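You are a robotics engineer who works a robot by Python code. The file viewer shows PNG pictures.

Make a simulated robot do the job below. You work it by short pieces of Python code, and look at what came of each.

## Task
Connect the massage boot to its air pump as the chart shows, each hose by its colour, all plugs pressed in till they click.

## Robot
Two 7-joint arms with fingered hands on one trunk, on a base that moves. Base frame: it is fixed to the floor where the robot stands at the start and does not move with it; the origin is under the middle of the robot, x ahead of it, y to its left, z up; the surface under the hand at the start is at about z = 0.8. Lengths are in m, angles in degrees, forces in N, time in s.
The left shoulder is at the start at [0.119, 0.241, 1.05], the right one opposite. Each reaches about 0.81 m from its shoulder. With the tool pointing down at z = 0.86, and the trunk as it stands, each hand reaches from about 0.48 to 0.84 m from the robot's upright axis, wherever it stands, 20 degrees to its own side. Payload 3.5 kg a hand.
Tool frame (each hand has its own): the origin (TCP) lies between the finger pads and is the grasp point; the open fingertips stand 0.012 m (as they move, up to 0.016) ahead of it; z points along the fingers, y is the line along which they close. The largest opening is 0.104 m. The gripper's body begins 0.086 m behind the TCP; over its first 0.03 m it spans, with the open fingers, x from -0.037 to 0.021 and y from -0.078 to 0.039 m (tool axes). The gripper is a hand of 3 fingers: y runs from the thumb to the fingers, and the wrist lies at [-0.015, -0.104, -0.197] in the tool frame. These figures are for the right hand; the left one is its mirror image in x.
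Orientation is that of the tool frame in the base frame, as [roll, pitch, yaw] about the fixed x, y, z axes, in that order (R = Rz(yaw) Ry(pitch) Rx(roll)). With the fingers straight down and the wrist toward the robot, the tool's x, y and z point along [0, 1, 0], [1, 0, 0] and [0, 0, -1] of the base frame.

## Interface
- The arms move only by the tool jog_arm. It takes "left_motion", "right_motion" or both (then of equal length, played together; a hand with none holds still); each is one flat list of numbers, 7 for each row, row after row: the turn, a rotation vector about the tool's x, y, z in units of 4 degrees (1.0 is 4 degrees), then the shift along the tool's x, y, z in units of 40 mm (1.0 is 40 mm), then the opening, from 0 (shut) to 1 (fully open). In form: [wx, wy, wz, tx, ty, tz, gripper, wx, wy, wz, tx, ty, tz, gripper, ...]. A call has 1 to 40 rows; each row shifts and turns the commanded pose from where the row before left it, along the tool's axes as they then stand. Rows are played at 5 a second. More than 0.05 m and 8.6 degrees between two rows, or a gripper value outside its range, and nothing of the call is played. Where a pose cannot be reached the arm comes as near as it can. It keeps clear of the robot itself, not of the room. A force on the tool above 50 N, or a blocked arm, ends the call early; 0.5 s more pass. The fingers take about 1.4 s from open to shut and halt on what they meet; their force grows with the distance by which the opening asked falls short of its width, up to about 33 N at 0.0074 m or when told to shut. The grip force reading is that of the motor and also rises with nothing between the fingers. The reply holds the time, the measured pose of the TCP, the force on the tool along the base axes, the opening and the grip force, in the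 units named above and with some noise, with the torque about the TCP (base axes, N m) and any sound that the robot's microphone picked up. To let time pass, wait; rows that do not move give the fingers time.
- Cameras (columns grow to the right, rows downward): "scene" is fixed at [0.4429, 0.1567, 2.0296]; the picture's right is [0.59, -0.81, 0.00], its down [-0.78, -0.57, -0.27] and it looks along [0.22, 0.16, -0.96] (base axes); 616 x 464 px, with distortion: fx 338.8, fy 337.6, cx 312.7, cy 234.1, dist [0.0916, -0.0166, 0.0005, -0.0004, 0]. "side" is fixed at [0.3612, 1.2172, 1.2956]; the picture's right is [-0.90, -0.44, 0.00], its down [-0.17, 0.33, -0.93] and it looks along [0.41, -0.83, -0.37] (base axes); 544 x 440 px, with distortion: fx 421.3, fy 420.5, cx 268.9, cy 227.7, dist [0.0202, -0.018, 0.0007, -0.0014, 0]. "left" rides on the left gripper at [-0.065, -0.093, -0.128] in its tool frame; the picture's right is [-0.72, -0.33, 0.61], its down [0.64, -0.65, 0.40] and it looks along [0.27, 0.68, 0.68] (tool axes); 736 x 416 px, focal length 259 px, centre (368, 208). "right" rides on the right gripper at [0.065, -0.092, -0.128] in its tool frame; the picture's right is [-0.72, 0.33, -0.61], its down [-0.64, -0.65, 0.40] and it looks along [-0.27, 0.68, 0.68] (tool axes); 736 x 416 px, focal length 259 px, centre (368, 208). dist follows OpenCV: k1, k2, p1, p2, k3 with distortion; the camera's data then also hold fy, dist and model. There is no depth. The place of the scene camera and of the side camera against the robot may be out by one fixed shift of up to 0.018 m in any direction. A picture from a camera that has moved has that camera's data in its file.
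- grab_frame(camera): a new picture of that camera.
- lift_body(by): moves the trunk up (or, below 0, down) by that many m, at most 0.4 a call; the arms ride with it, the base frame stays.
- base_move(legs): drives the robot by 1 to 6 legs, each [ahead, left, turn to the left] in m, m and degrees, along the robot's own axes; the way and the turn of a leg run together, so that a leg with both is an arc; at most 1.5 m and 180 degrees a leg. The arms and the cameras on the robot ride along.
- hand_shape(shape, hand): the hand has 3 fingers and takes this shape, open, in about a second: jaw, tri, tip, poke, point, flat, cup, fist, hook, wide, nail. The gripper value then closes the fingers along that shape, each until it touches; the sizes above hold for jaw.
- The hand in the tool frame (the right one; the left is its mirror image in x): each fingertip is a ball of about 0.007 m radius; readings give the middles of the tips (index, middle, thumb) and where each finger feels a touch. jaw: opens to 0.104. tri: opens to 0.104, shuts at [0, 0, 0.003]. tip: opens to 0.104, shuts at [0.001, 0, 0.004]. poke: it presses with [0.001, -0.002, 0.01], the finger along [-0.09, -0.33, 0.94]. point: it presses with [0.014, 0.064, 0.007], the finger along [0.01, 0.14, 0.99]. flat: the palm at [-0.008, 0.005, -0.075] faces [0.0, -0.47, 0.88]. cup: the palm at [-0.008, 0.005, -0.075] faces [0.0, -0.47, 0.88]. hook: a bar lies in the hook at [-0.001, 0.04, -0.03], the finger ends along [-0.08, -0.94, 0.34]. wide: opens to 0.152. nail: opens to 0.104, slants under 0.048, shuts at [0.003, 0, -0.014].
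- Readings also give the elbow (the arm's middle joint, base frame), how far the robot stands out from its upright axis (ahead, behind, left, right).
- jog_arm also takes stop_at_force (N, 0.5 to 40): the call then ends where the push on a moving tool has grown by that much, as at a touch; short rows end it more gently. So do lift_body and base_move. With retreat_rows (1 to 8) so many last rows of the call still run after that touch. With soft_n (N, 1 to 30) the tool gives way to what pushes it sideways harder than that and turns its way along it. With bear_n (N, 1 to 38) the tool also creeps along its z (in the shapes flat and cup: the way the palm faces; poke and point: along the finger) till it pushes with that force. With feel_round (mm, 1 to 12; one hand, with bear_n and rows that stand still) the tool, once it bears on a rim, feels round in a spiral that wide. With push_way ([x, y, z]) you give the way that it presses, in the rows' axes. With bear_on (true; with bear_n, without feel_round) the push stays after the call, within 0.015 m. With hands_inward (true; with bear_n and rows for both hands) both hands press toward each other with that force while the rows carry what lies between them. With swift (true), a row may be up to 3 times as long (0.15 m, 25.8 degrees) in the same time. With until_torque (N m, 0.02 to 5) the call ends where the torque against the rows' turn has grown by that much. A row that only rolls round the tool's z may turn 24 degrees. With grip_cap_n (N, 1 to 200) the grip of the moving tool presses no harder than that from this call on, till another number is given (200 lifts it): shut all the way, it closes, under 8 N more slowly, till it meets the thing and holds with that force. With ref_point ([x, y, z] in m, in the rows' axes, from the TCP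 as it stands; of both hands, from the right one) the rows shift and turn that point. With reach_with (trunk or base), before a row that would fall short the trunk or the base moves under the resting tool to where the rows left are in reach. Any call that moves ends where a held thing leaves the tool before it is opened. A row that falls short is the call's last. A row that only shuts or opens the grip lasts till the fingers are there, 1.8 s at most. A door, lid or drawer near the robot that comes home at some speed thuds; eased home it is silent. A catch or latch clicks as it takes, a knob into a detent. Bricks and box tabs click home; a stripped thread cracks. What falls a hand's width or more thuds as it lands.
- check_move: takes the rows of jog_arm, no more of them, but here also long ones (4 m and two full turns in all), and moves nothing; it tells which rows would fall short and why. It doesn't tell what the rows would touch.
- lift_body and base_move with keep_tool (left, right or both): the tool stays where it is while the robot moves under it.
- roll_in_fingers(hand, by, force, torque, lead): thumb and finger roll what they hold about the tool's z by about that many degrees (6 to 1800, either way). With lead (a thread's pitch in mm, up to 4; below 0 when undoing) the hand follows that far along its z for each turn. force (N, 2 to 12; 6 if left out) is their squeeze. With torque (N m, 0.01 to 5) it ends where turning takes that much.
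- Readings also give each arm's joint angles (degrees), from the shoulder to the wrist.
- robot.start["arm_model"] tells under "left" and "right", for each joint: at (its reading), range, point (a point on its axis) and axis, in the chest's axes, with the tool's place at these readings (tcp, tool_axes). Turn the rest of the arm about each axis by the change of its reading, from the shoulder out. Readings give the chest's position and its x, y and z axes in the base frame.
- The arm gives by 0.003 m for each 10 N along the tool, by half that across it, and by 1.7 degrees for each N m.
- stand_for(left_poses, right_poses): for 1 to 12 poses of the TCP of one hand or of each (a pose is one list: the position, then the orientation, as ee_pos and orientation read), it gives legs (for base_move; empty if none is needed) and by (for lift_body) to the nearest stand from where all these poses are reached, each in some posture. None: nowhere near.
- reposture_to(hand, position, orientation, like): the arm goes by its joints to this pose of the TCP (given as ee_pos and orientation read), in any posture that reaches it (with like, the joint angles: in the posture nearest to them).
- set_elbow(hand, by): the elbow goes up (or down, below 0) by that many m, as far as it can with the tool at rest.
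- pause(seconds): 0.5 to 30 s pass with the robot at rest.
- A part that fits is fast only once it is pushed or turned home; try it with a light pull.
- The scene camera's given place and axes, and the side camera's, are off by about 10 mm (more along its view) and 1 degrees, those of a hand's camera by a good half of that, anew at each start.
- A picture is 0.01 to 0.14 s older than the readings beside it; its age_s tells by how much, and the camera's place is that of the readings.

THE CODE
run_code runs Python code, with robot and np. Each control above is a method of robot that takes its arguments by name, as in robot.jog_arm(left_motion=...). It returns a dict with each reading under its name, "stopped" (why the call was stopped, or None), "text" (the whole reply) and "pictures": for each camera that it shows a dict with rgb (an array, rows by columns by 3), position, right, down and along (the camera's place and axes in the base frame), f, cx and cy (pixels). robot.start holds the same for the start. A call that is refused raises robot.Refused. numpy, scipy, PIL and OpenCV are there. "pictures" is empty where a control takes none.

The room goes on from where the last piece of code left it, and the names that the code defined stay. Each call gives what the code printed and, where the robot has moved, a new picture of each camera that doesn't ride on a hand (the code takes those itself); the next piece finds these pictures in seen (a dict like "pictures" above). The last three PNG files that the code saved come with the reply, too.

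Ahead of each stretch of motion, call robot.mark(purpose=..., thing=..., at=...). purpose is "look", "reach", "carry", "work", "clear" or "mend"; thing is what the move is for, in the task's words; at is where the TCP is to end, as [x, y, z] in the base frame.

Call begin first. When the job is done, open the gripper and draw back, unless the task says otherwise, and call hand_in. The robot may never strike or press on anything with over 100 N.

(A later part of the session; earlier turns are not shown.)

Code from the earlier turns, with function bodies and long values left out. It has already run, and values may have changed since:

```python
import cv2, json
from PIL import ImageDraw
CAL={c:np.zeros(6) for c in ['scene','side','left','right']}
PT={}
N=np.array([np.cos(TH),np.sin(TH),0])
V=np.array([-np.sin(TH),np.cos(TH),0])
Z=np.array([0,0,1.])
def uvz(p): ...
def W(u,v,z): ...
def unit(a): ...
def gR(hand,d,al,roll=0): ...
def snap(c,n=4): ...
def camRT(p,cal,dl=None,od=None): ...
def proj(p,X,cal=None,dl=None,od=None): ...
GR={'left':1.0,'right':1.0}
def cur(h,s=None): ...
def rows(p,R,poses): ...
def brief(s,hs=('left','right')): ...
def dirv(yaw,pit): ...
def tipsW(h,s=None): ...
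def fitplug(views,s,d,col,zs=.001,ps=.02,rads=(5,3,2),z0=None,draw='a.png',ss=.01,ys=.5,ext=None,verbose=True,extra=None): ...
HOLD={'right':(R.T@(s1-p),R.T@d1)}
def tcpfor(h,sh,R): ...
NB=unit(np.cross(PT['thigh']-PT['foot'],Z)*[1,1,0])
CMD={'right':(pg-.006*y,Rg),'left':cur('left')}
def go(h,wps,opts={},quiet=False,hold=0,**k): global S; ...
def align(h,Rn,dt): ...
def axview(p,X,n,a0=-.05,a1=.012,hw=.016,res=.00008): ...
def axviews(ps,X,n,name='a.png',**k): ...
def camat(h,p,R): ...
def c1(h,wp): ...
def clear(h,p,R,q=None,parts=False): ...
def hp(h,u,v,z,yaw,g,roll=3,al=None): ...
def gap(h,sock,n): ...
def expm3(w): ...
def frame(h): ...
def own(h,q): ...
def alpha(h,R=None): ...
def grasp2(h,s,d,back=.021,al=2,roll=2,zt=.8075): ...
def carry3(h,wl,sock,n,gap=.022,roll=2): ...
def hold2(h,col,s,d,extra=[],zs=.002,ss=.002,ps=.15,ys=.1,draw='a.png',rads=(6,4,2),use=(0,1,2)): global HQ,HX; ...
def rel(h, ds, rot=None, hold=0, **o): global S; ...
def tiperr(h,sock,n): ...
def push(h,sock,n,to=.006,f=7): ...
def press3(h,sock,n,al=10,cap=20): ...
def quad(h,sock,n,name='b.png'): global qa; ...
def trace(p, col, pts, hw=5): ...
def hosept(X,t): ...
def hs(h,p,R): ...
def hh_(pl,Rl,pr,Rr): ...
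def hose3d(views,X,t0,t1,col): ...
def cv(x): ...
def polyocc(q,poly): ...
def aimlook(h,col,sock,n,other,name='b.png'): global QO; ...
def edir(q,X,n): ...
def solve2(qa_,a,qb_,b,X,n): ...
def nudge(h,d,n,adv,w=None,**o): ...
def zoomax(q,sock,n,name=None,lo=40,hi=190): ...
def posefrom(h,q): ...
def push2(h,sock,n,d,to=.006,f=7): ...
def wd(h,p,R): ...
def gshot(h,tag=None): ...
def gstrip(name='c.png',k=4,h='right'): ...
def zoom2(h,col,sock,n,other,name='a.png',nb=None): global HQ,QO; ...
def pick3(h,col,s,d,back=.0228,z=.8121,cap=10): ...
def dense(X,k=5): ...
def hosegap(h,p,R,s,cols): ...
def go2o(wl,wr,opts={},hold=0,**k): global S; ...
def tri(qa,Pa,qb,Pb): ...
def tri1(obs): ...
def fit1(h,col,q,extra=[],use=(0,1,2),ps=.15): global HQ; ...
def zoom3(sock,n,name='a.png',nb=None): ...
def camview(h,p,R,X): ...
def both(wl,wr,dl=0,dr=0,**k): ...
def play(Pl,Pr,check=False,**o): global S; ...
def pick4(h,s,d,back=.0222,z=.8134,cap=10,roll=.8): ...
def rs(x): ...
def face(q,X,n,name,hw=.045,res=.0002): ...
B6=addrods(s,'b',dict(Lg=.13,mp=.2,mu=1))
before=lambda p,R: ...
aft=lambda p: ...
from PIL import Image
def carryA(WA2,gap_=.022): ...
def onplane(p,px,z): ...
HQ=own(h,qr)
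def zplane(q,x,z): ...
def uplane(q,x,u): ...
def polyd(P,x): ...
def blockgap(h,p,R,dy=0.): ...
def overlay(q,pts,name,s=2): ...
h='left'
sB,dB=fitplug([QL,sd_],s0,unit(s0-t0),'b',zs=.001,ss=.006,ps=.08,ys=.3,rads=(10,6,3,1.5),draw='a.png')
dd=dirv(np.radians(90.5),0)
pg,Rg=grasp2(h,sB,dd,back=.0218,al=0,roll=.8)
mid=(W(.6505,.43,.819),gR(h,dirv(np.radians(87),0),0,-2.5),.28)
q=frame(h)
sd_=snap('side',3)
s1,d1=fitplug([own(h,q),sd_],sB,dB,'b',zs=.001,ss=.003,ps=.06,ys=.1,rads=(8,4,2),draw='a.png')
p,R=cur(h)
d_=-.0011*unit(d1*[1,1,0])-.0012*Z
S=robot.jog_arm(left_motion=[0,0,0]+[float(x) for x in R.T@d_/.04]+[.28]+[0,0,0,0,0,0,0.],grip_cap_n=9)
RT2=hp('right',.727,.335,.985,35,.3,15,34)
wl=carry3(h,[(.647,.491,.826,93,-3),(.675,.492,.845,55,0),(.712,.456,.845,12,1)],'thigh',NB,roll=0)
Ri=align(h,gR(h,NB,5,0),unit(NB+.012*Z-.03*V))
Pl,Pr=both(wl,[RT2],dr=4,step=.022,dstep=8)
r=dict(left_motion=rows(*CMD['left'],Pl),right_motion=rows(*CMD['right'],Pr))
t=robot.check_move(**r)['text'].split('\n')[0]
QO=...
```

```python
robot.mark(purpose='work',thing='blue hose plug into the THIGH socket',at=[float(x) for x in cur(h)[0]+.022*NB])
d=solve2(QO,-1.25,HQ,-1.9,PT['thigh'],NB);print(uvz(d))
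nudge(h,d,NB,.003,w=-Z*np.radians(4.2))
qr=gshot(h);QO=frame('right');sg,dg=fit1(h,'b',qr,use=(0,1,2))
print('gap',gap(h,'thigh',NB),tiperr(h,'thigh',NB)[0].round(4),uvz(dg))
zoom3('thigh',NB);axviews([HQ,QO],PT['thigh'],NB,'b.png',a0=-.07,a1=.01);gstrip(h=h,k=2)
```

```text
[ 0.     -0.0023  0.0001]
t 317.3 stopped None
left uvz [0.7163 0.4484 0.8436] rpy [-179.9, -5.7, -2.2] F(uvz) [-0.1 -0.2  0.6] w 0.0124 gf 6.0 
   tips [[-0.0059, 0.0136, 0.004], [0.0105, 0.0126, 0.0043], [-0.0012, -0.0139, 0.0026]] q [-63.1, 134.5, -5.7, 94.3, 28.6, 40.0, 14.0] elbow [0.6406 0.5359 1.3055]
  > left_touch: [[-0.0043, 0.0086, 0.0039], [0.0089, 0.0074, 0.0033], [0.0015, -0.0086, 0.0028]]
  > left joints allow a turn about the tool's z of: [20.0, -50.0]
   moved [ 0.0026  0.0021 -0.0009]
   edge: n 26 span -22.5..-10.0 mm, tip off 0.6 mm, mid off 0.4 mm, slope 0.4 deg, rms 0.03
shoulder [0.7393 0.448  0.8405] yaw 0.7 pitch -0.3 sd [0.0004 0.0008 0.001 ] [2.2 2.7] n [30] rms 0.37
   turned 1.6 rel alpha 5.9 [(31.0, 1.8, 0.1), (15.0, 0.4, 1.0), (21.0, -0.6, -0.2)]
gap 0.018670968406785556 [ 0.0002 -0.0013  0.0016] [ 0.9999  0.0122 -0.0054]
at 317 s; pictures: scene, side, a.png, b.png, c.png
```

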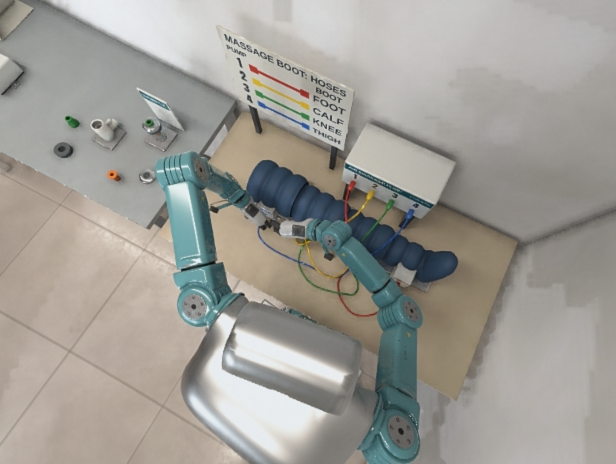

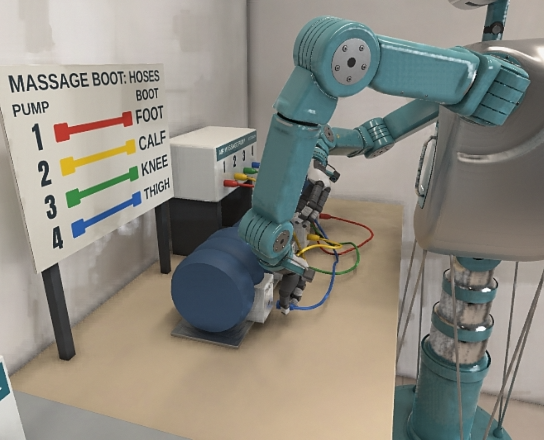

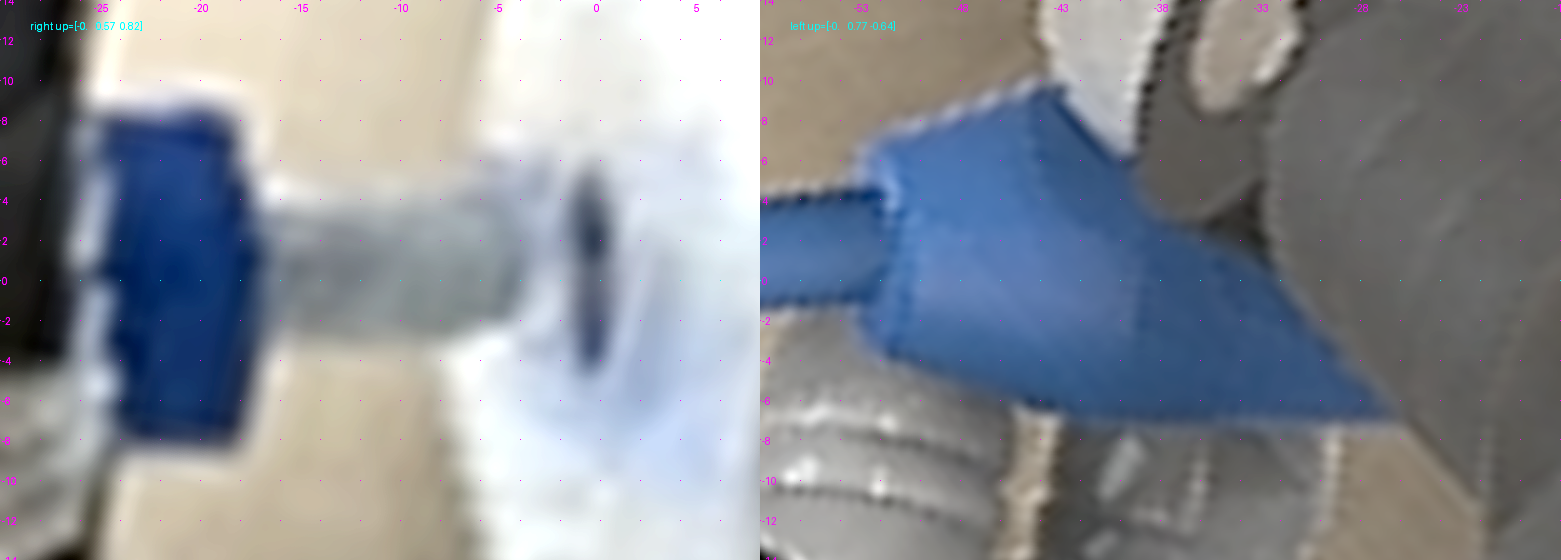

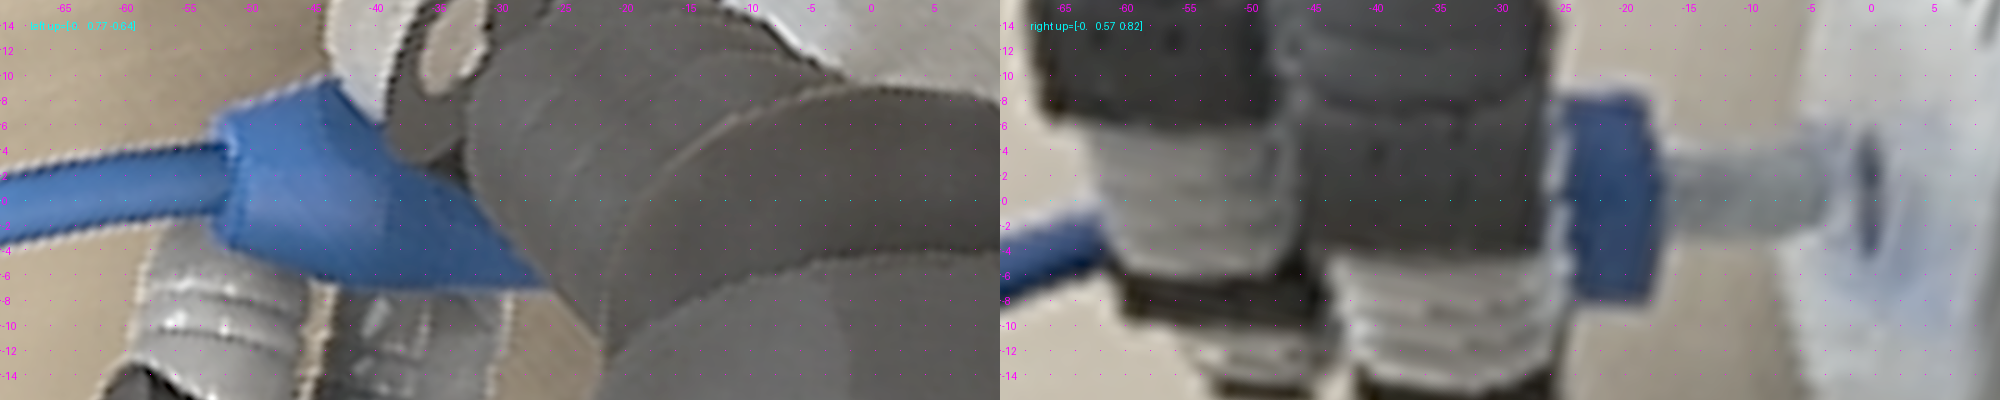

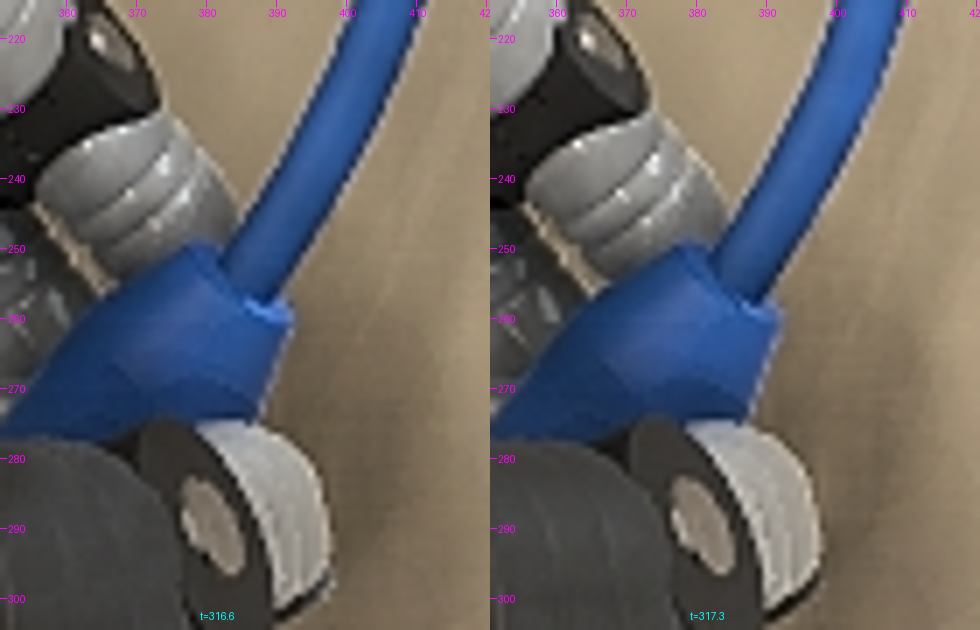

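```python
qs=[frame('left') for _ in range(8)]
print([np.round(uvz(np.array(q['position'])),4) for q in qs])
blk=[W(.758,vv,zz) for vv in(.418,.478) for zz in np.linspace(.815,.895,9)]
overlay(qs[-1],blk+[PT['thigh'],PT['knee']],'a.png')
print(uvz(PT['thigh']),uvz(cur(h)[0]),uvz(cur(h)[0]+cur(h)[1]@np.array([-.065,-.093,-.128])))
```

```text
[array([0.6572, 0.5515, 0.9653]), array([0.6572, 0.5515, 0.9653]), array([0.6572, 0.5515, 0.9653]), array([0.6572, 0.5515, 0.9653]), array([0.6572, 0.5515, 0.9653]), array([0.6572, 0.5515, 0.9653]), array([0.6572, 0.5515, 0.9653]), array([0.6572, 0.5515, 0.9653])]
[0.758  0.4469 0.842 ] [0.7163 0.4484 0.8436] [0.6572 0.5538 0.9647]
at 317 s; pictures: a.png
```

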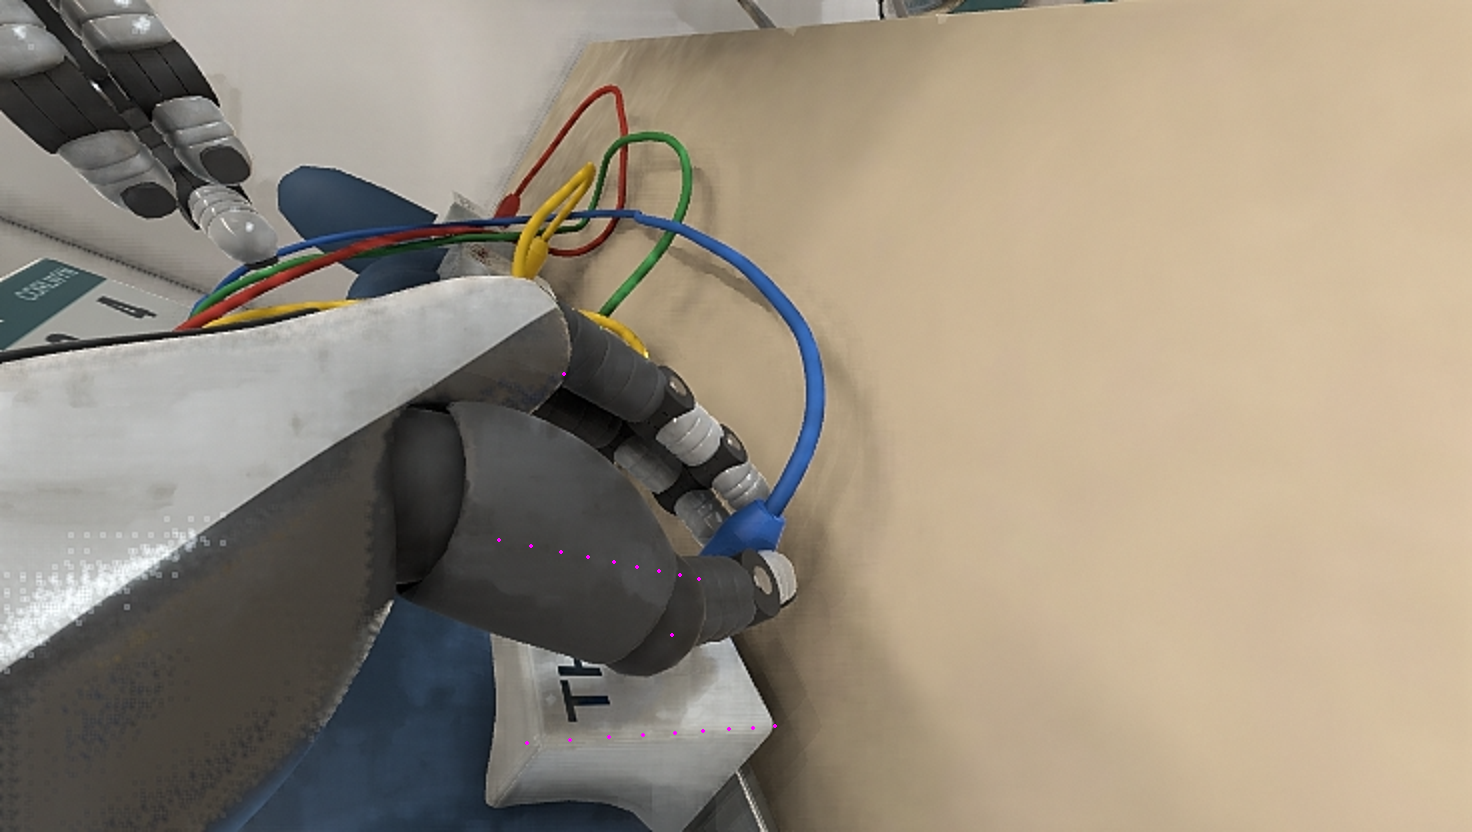

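```python
old=np.array(Image.open('left.png').convert('RGB').resize((736,416),Image.LANCZOS))
R0=np.array([[-0.1495,0.9887,0.0079],[0.9884,0.1492,0.0294],[0.0279,0.0122,-0.9995]])
qo=dict(camat('left',np.array([0.6377,0.7296,0.8852]),R0),rgb=old);qn=qs[-1]
def facev(q,v0=.41,v1=.49,z0=.805,z1=.90,res=.0001):
    vs=np.arange(v1,v0,-res);zs=np.arange(z1,z0,-res);ZZ,VV=np.meshgrid(zs,vs,indexing='ij')
    uv=proj(q,.758*N+VV.reshape(-1,1)*V+ZZ.reshape(-1,1)*Z).astype(np.float32).reshape(len(zs),len(vs),2)
    im=Image.fromarray(cv2.remap(q['rgb'],uv[...,0],uv[...,1],cv2.INTER_CUBIC));d=ImageDraw.Draw(im)
    for vv in np.arange(v0,v1,.005):
        for zz in np.arange(z0,z1,.005): x,y=(v1-vv)/res,(z1-zz)/res;d.rectangle([x,y,x+1,y+1],fill=(255,0,255))
        d.text(((v1-vv)/res-8,2),'%d'%round(vv*1000),fill=(255,0,255))
    for zz in np.arange(z0,z1,.005): d.text((2,(z1-zz)/res-5),'%d'%round(zz*1000),fill=(255,0,255))
    return im
a_,b_=facev(qo),facev(qn);im=Image.new('RGB',(a_.width*2,a_.height));im.paste(a_,(0,0));im.paste(b_,(a_.width,0));im.save('a.png')
print(np.round(uvz(camRT(qn,CAL['left'])[1]),4),np.round(uvz(camRT(HQ,CAL['left'])[1]),4))
print(proj(qn,PT['thigh']),proj(HQ,PT['thigh']))
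```

```text
[0.6582 0.5405 0.9571] [0.6579 0.5423 0.9567]
[[335.4085 317.2035]] [[333.9136 314.5787]]
at 317 s; pictures: a.png
```

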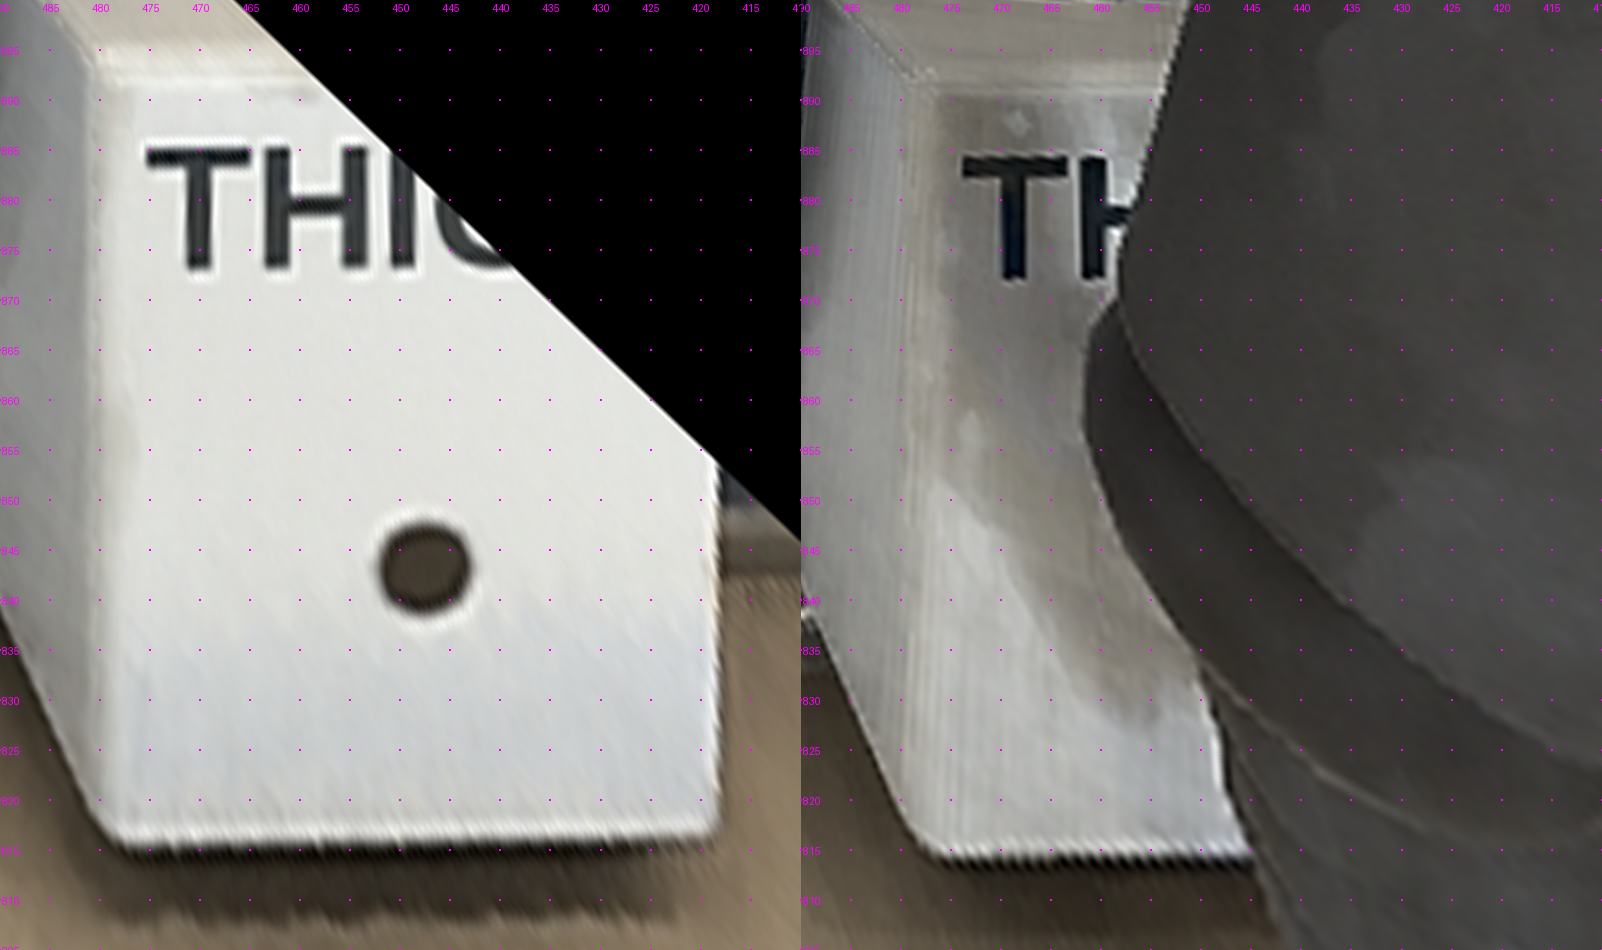

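```python
QO=frame('right')
ims=[zoomax(QO,'thigh',NB),axview(qn,PT['thigh'],NB,a0=-.058,a1=-.018,hw=.014,res=.00005)]
im=Image.new('RGB',(sum(i.width for i in ims),560));x=0
for i in ims: im.paste(i,(x,0));x+=i.width
im.save('a.png')
```

```text
at 317 s; pictures: a.png
```

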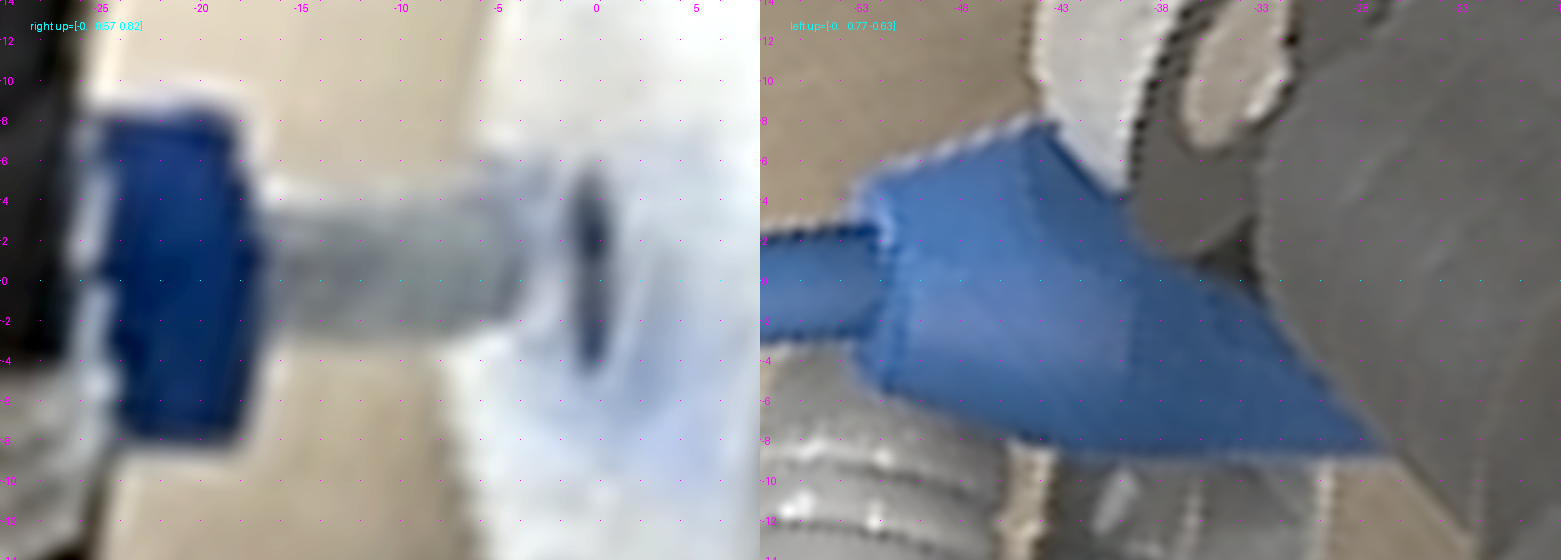

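```python
d=solve2(QO,-.25,qn,-.55,PT['thigh'],NB);print(uvz(d))
rel(h,[d+.001*NB]+[.003*NB]*3,stop_at_force=6)
def two(sock,n,a0=-.05):
    global QO,qn
    qn=gshot(h);QO=frame('right')
    ims=[zoomax(QO,sock,n),axview(qn,PT[sock],n,a0=a0,a1=a0+.04,hw=.014,res=.00005)]
    im=Image.new('RGB',(sum(i.width for i in ims),560));x=0
    for i in ims: im.paste(i,(x,0));x+=i.width
    im.save('a.png');gstrip(h=h,k=2)
two('thigh',NB)
```

```text
[ 0.     -0.0006  0.0001]
t 318.4 stopped None
left uvz [0.7248 0.4469 0.8444] rpy [-179.9, -5.4, -2.3] F(uvz) [-3.7 -0.8  0. ] w 0.0123 gf 8.1 
   tips [[-0.0057, 0.0127, 0.0043], [0.011, 0.0121, 0.0047], [-0.0012, -0.0139, 0.0026]] q [-64.1, 135.5, -4.8, 92.4, 28.8, 41.1, 15.3] elbow [0.6455 0.5313 1.3016]
  > left_touch: [[-0.0065, 0.0093, 0.004], [0.0101, 0.0074, 0.0039], [-0.0001, -0.0091, 0.0034]]
  > left joints allow a turn about the tool's z of: [10.0, -50.0]
   moved [ 0.0085 -0.0015  0.0008]
at 318 s; pictures: scene, side, a.png, c.png
```

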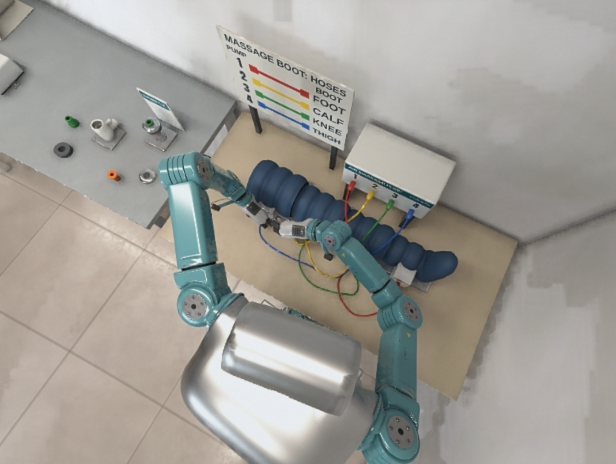

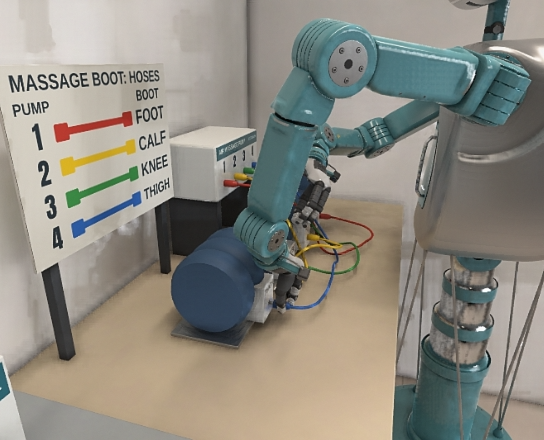

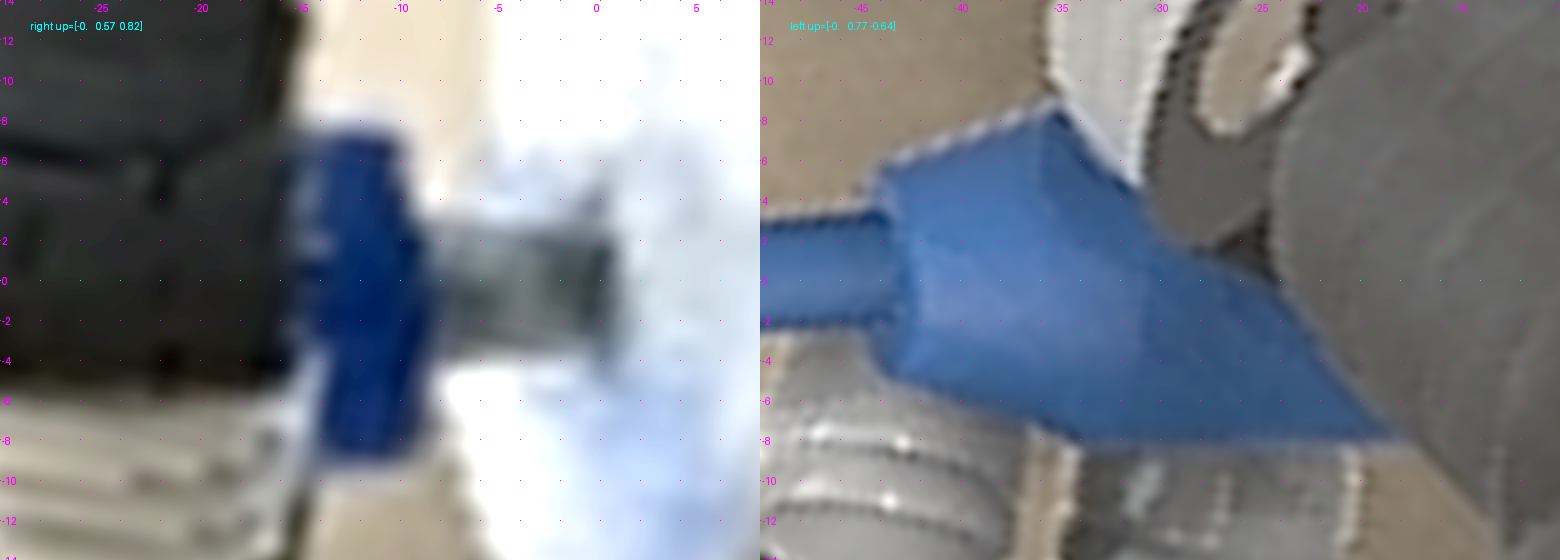

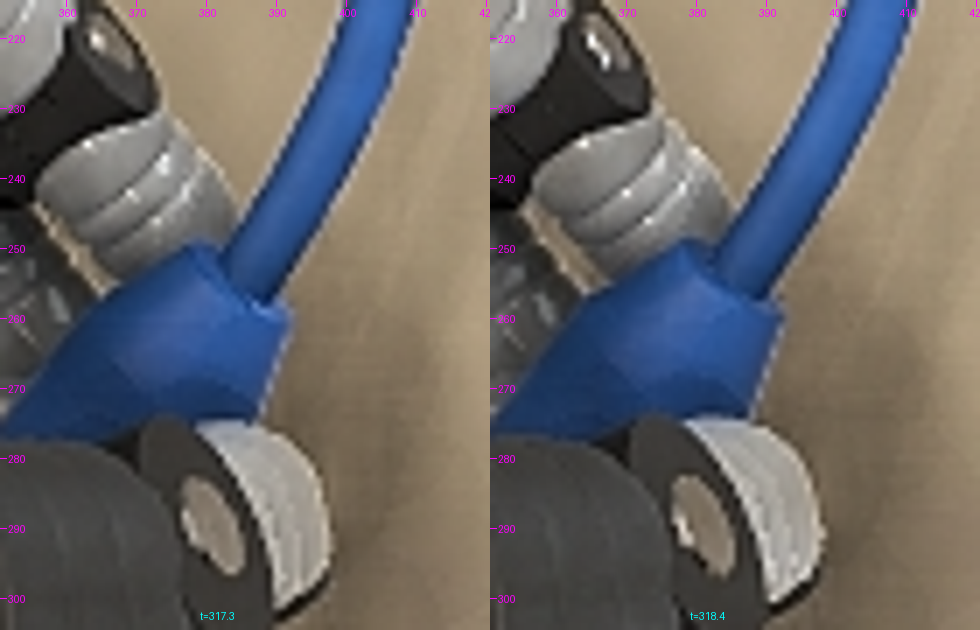

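```python
w=-V*np.radians(1.5);z3=np.zeros(3)
ds=[.002*NB+.0004*V,.0025*NB+.0006*V,.003*NB+.0008*V,.003*NB+.0008*V,.003*NB+.0006*V,.003*NB+.0004*V];ws=[w,w,w,z3,z3,z3]
p,R=cur(h);r=[];R_=R.copy()
for d_,w_ in zip(ds,ws):
    r+=list(np.degrees(R_.T@w_)/4)+list(R_.T@d_/.04)+[0];R_=expm3(w_)@R_
t=robot.check_move(left_motion=[float(x) for x in r])['text'].split('\n')[0];print(t,alpha(h,R_),blockgap(h,p+.0105*NB,R_,-.008))
if t.startswith('every'):
    rel(h,ds,ws,stop_at_force=19,grip_cap_n=17)
    two('thigh',NB,a0=-.045)
```

```text
every row is in reach 9.821752341744642 (np.float64(0.0065), 11, np.float64(0.0275), 5, np.float64(0.0307))
t 320.0 stopped None
left uvz [0.7364 0.4487 0.8438] rpy [-179.5, -9.5, -2.4] F(uvz) [-13.7  -3.1   0.2] w 0.0124 gf 17.1 
   tips [[-0.0069, 0.0137, 0.0039], [0.0113, 0.0128, 0.0036], [-0.0009, -0.0122, 0.0024]] q [-63.7, 132.9, -3.2, 92.4, 28.5, 39.0, 12.1] elbow [0.635  0.5399 1.3034]
  > left_touch: [[-0.0062, 0.0098, 0.003], [0.0111, 0.0093, 0.0048], [0.0001, -0.0066, 0.0032]]
  > left joints allow a turn about the tool's z of: [20.0, -50.0]
  > heard: snap
   moved [ 0.0116  0.0018 -0.0006]
at 320 s; pictures: scene, side, a.png, c.png
```

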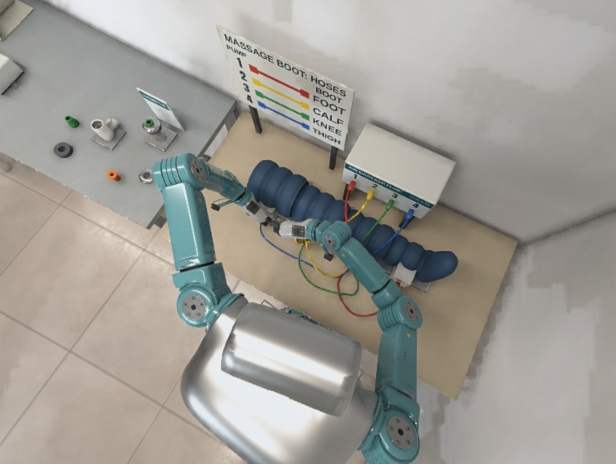

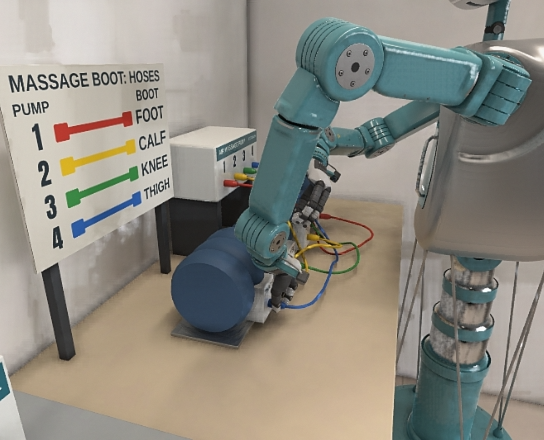

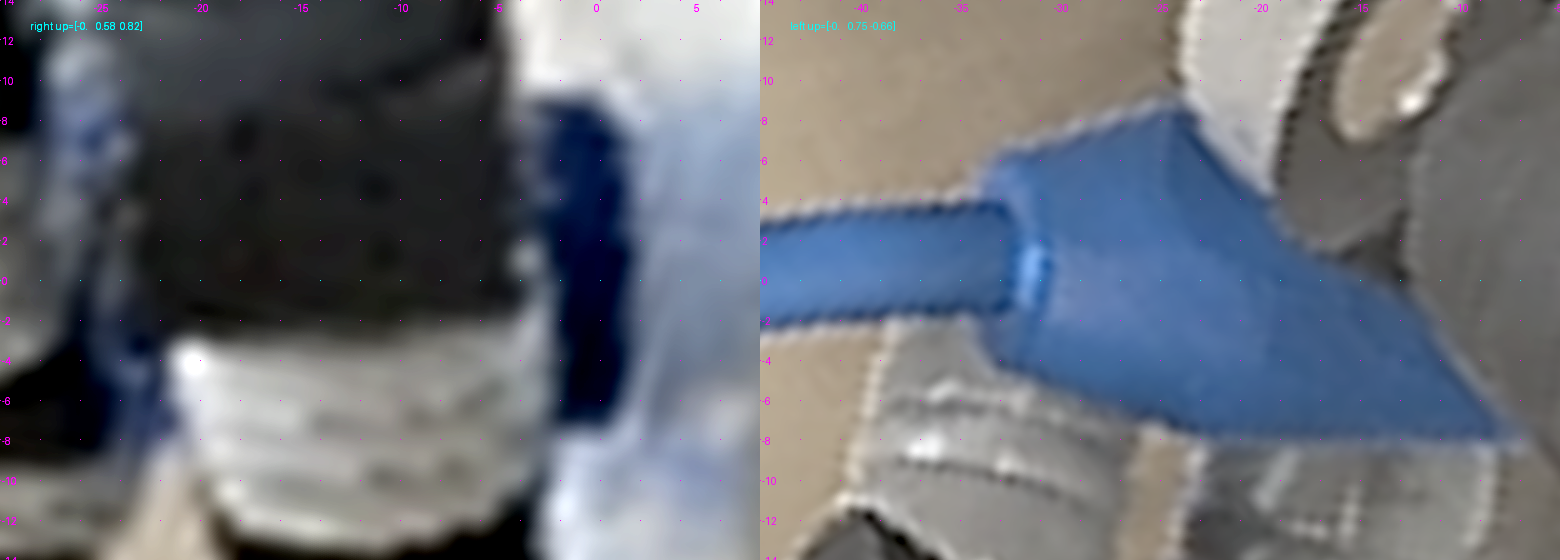

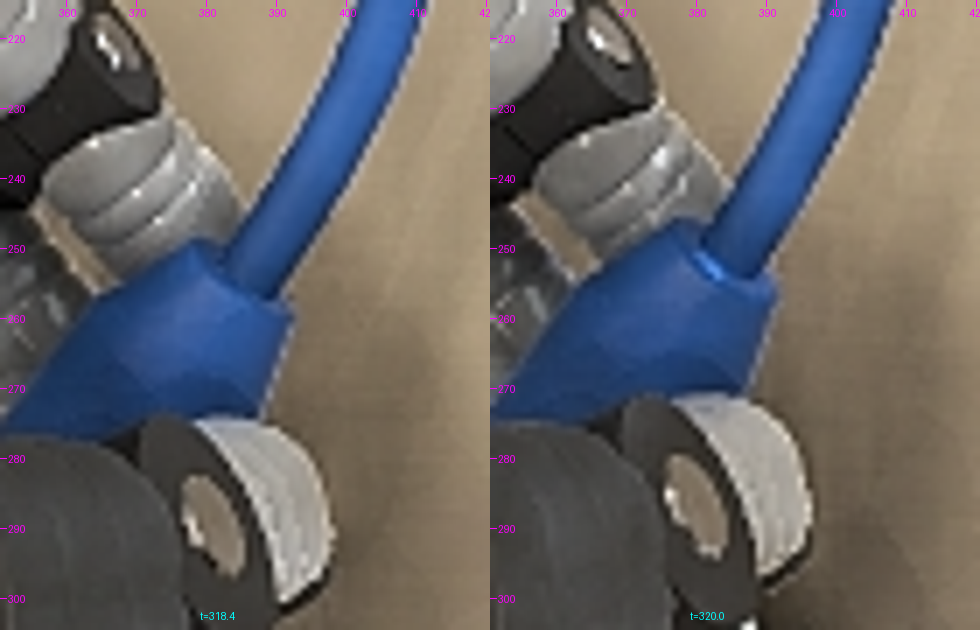

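```python
p,R=cur(h)
LE=hp('left',.64,.50,.98,0,.6,0,8);RE=hp('right',.70,.17,1.09,35,.6,15,34)
robot.mark(purpose='clear',thing='blue hose plug in the THIGH socket',at=[float(x) for x in LE[0]])
GR[h]=.28;rel(h,[-.004*N-.002*V,-.004*N-.002*V],grip_cap_n=200);CMD[h]=cur(h)
p,R=cur(h)
wl=[(p-.012*N+.03*Z,R,.28),LE];wr=[RE]
Pl,Pr=both(wl,wr,step=.03,dstep=8)
g_=min(hh_(a[0],a[1],b[0],b[1])[0] for a,b in zip(Pl,Pr));print(g_,min(hosegap('right',b[0],b[1],B6,['r','y','g']) for b in Pr),[blockgap(h,a[0],a[1])[0] for a in Pl])
r=dict(left_motion=rows(*CMD['left'],Pl),right_motion=rows(*CMD['right'],Pr));t=robot.check_move(**r)['text'].split('\n')[0];print(len(Pl),t)
if t.startswith('every') and g_>.04:
    play(Pl,Pr)
    QL=frame('left');QR=frame('right');sd_=snap('side',4);sc_=snap('scene',4)
    Image.fromarray(sd_['rgb']).crop((200,140,385,335)).resize((1110,1170),Image.BICUBIC).save('a.png')
    Image.fromarray(sc_['rgb']).crop((215,20,465,325)).resize((1000,1220),Image.BICUBIC).save('b.png')
    im=Image.new('RGB',(1472,1664));im.paste(Image.fromarray(QL['rgb']).resize((1472,832),Image.BICUBIC),(0,0));im.paste(Image.fromarray(QR['rgb']).resize((1472,832),Image.BICUBIC),(0,832));im.save('c.png')
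```

```text
t 320.8 stopped None
left uvz [0.7361 0.4457 0.8447] rpy [-179.1, -10.1, -2.1] F(uvz) [-0.7 -0.3  0.1] w 0.0172 gf 0.1 
   tips [[-0.0063, 0.0167, 0.0041], [0.0111, 0.0172, 0.0039], [-0.002, -0.0165, 0.0031]] q [-62.8, 132.3, -3.2, 94.1, 28.7, 37.1, 11.3] elbow [0.6329 0.5444 1.3048]
  > left_touch: [-, -, [0.0001, -0.0093, 0.0039]]
  > left joints allow a turn about the tool's z of: [40.0, -50.0]
   moved [-0.0002 -0.003   0.0009]
0.08 0.10483218405630734 [np.float64(0.0099), np.float64(0.0171), np.float64(0.0285), np.float64(0.0436), np.float64(0.064), np.float64(0.0856), np.float64(0.107), np.float64(0.1205), np.float64(0.1266)]
9 every row is in reach
t 323.2 stopped None
left uvz [0.6398 0.4995 0.9799] rpy [-179.8, -7.9, 8.1] F(uvz) [ 0.2 -0.7  0.6] w 0.0618 gf 0.1 
   tips [[-0.0058, 0.0378, 0.0038], [0.0107, 0.038, 0.0038], [0.0005, -0.0384, 0.003]] q [-17.9, 136.0, -45.3, 117.8, 26.2, 43.3, 12.4] elbow [0.5324 0.5551 1.4359]
right uvz [0.6999 0.1695 1.0906] rpy [161.8, 32.6, -146.7] F(uvz) [-0.4  0.3  0.1] w 0.0603 gf 0.0 
   tips [[0.0058, 0.0376, 0.0043], [-0.011, 0.0375, 0.0037], [0.0, -0.0383, 0.0027]] q [70.3, 23.2, -68.1, 113.7, -87.6, 50.5, 120.9] elbow [ 0.6155 -0.2576  1.1485]
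  > left joints allow a turn about the tool's z of: [160.0, -60.0]
  > right joints allow a turn about the tool's z of: [60.0, -200.0]
at 323 s; pictures: scene, side, a.png, b.png, c.png
```

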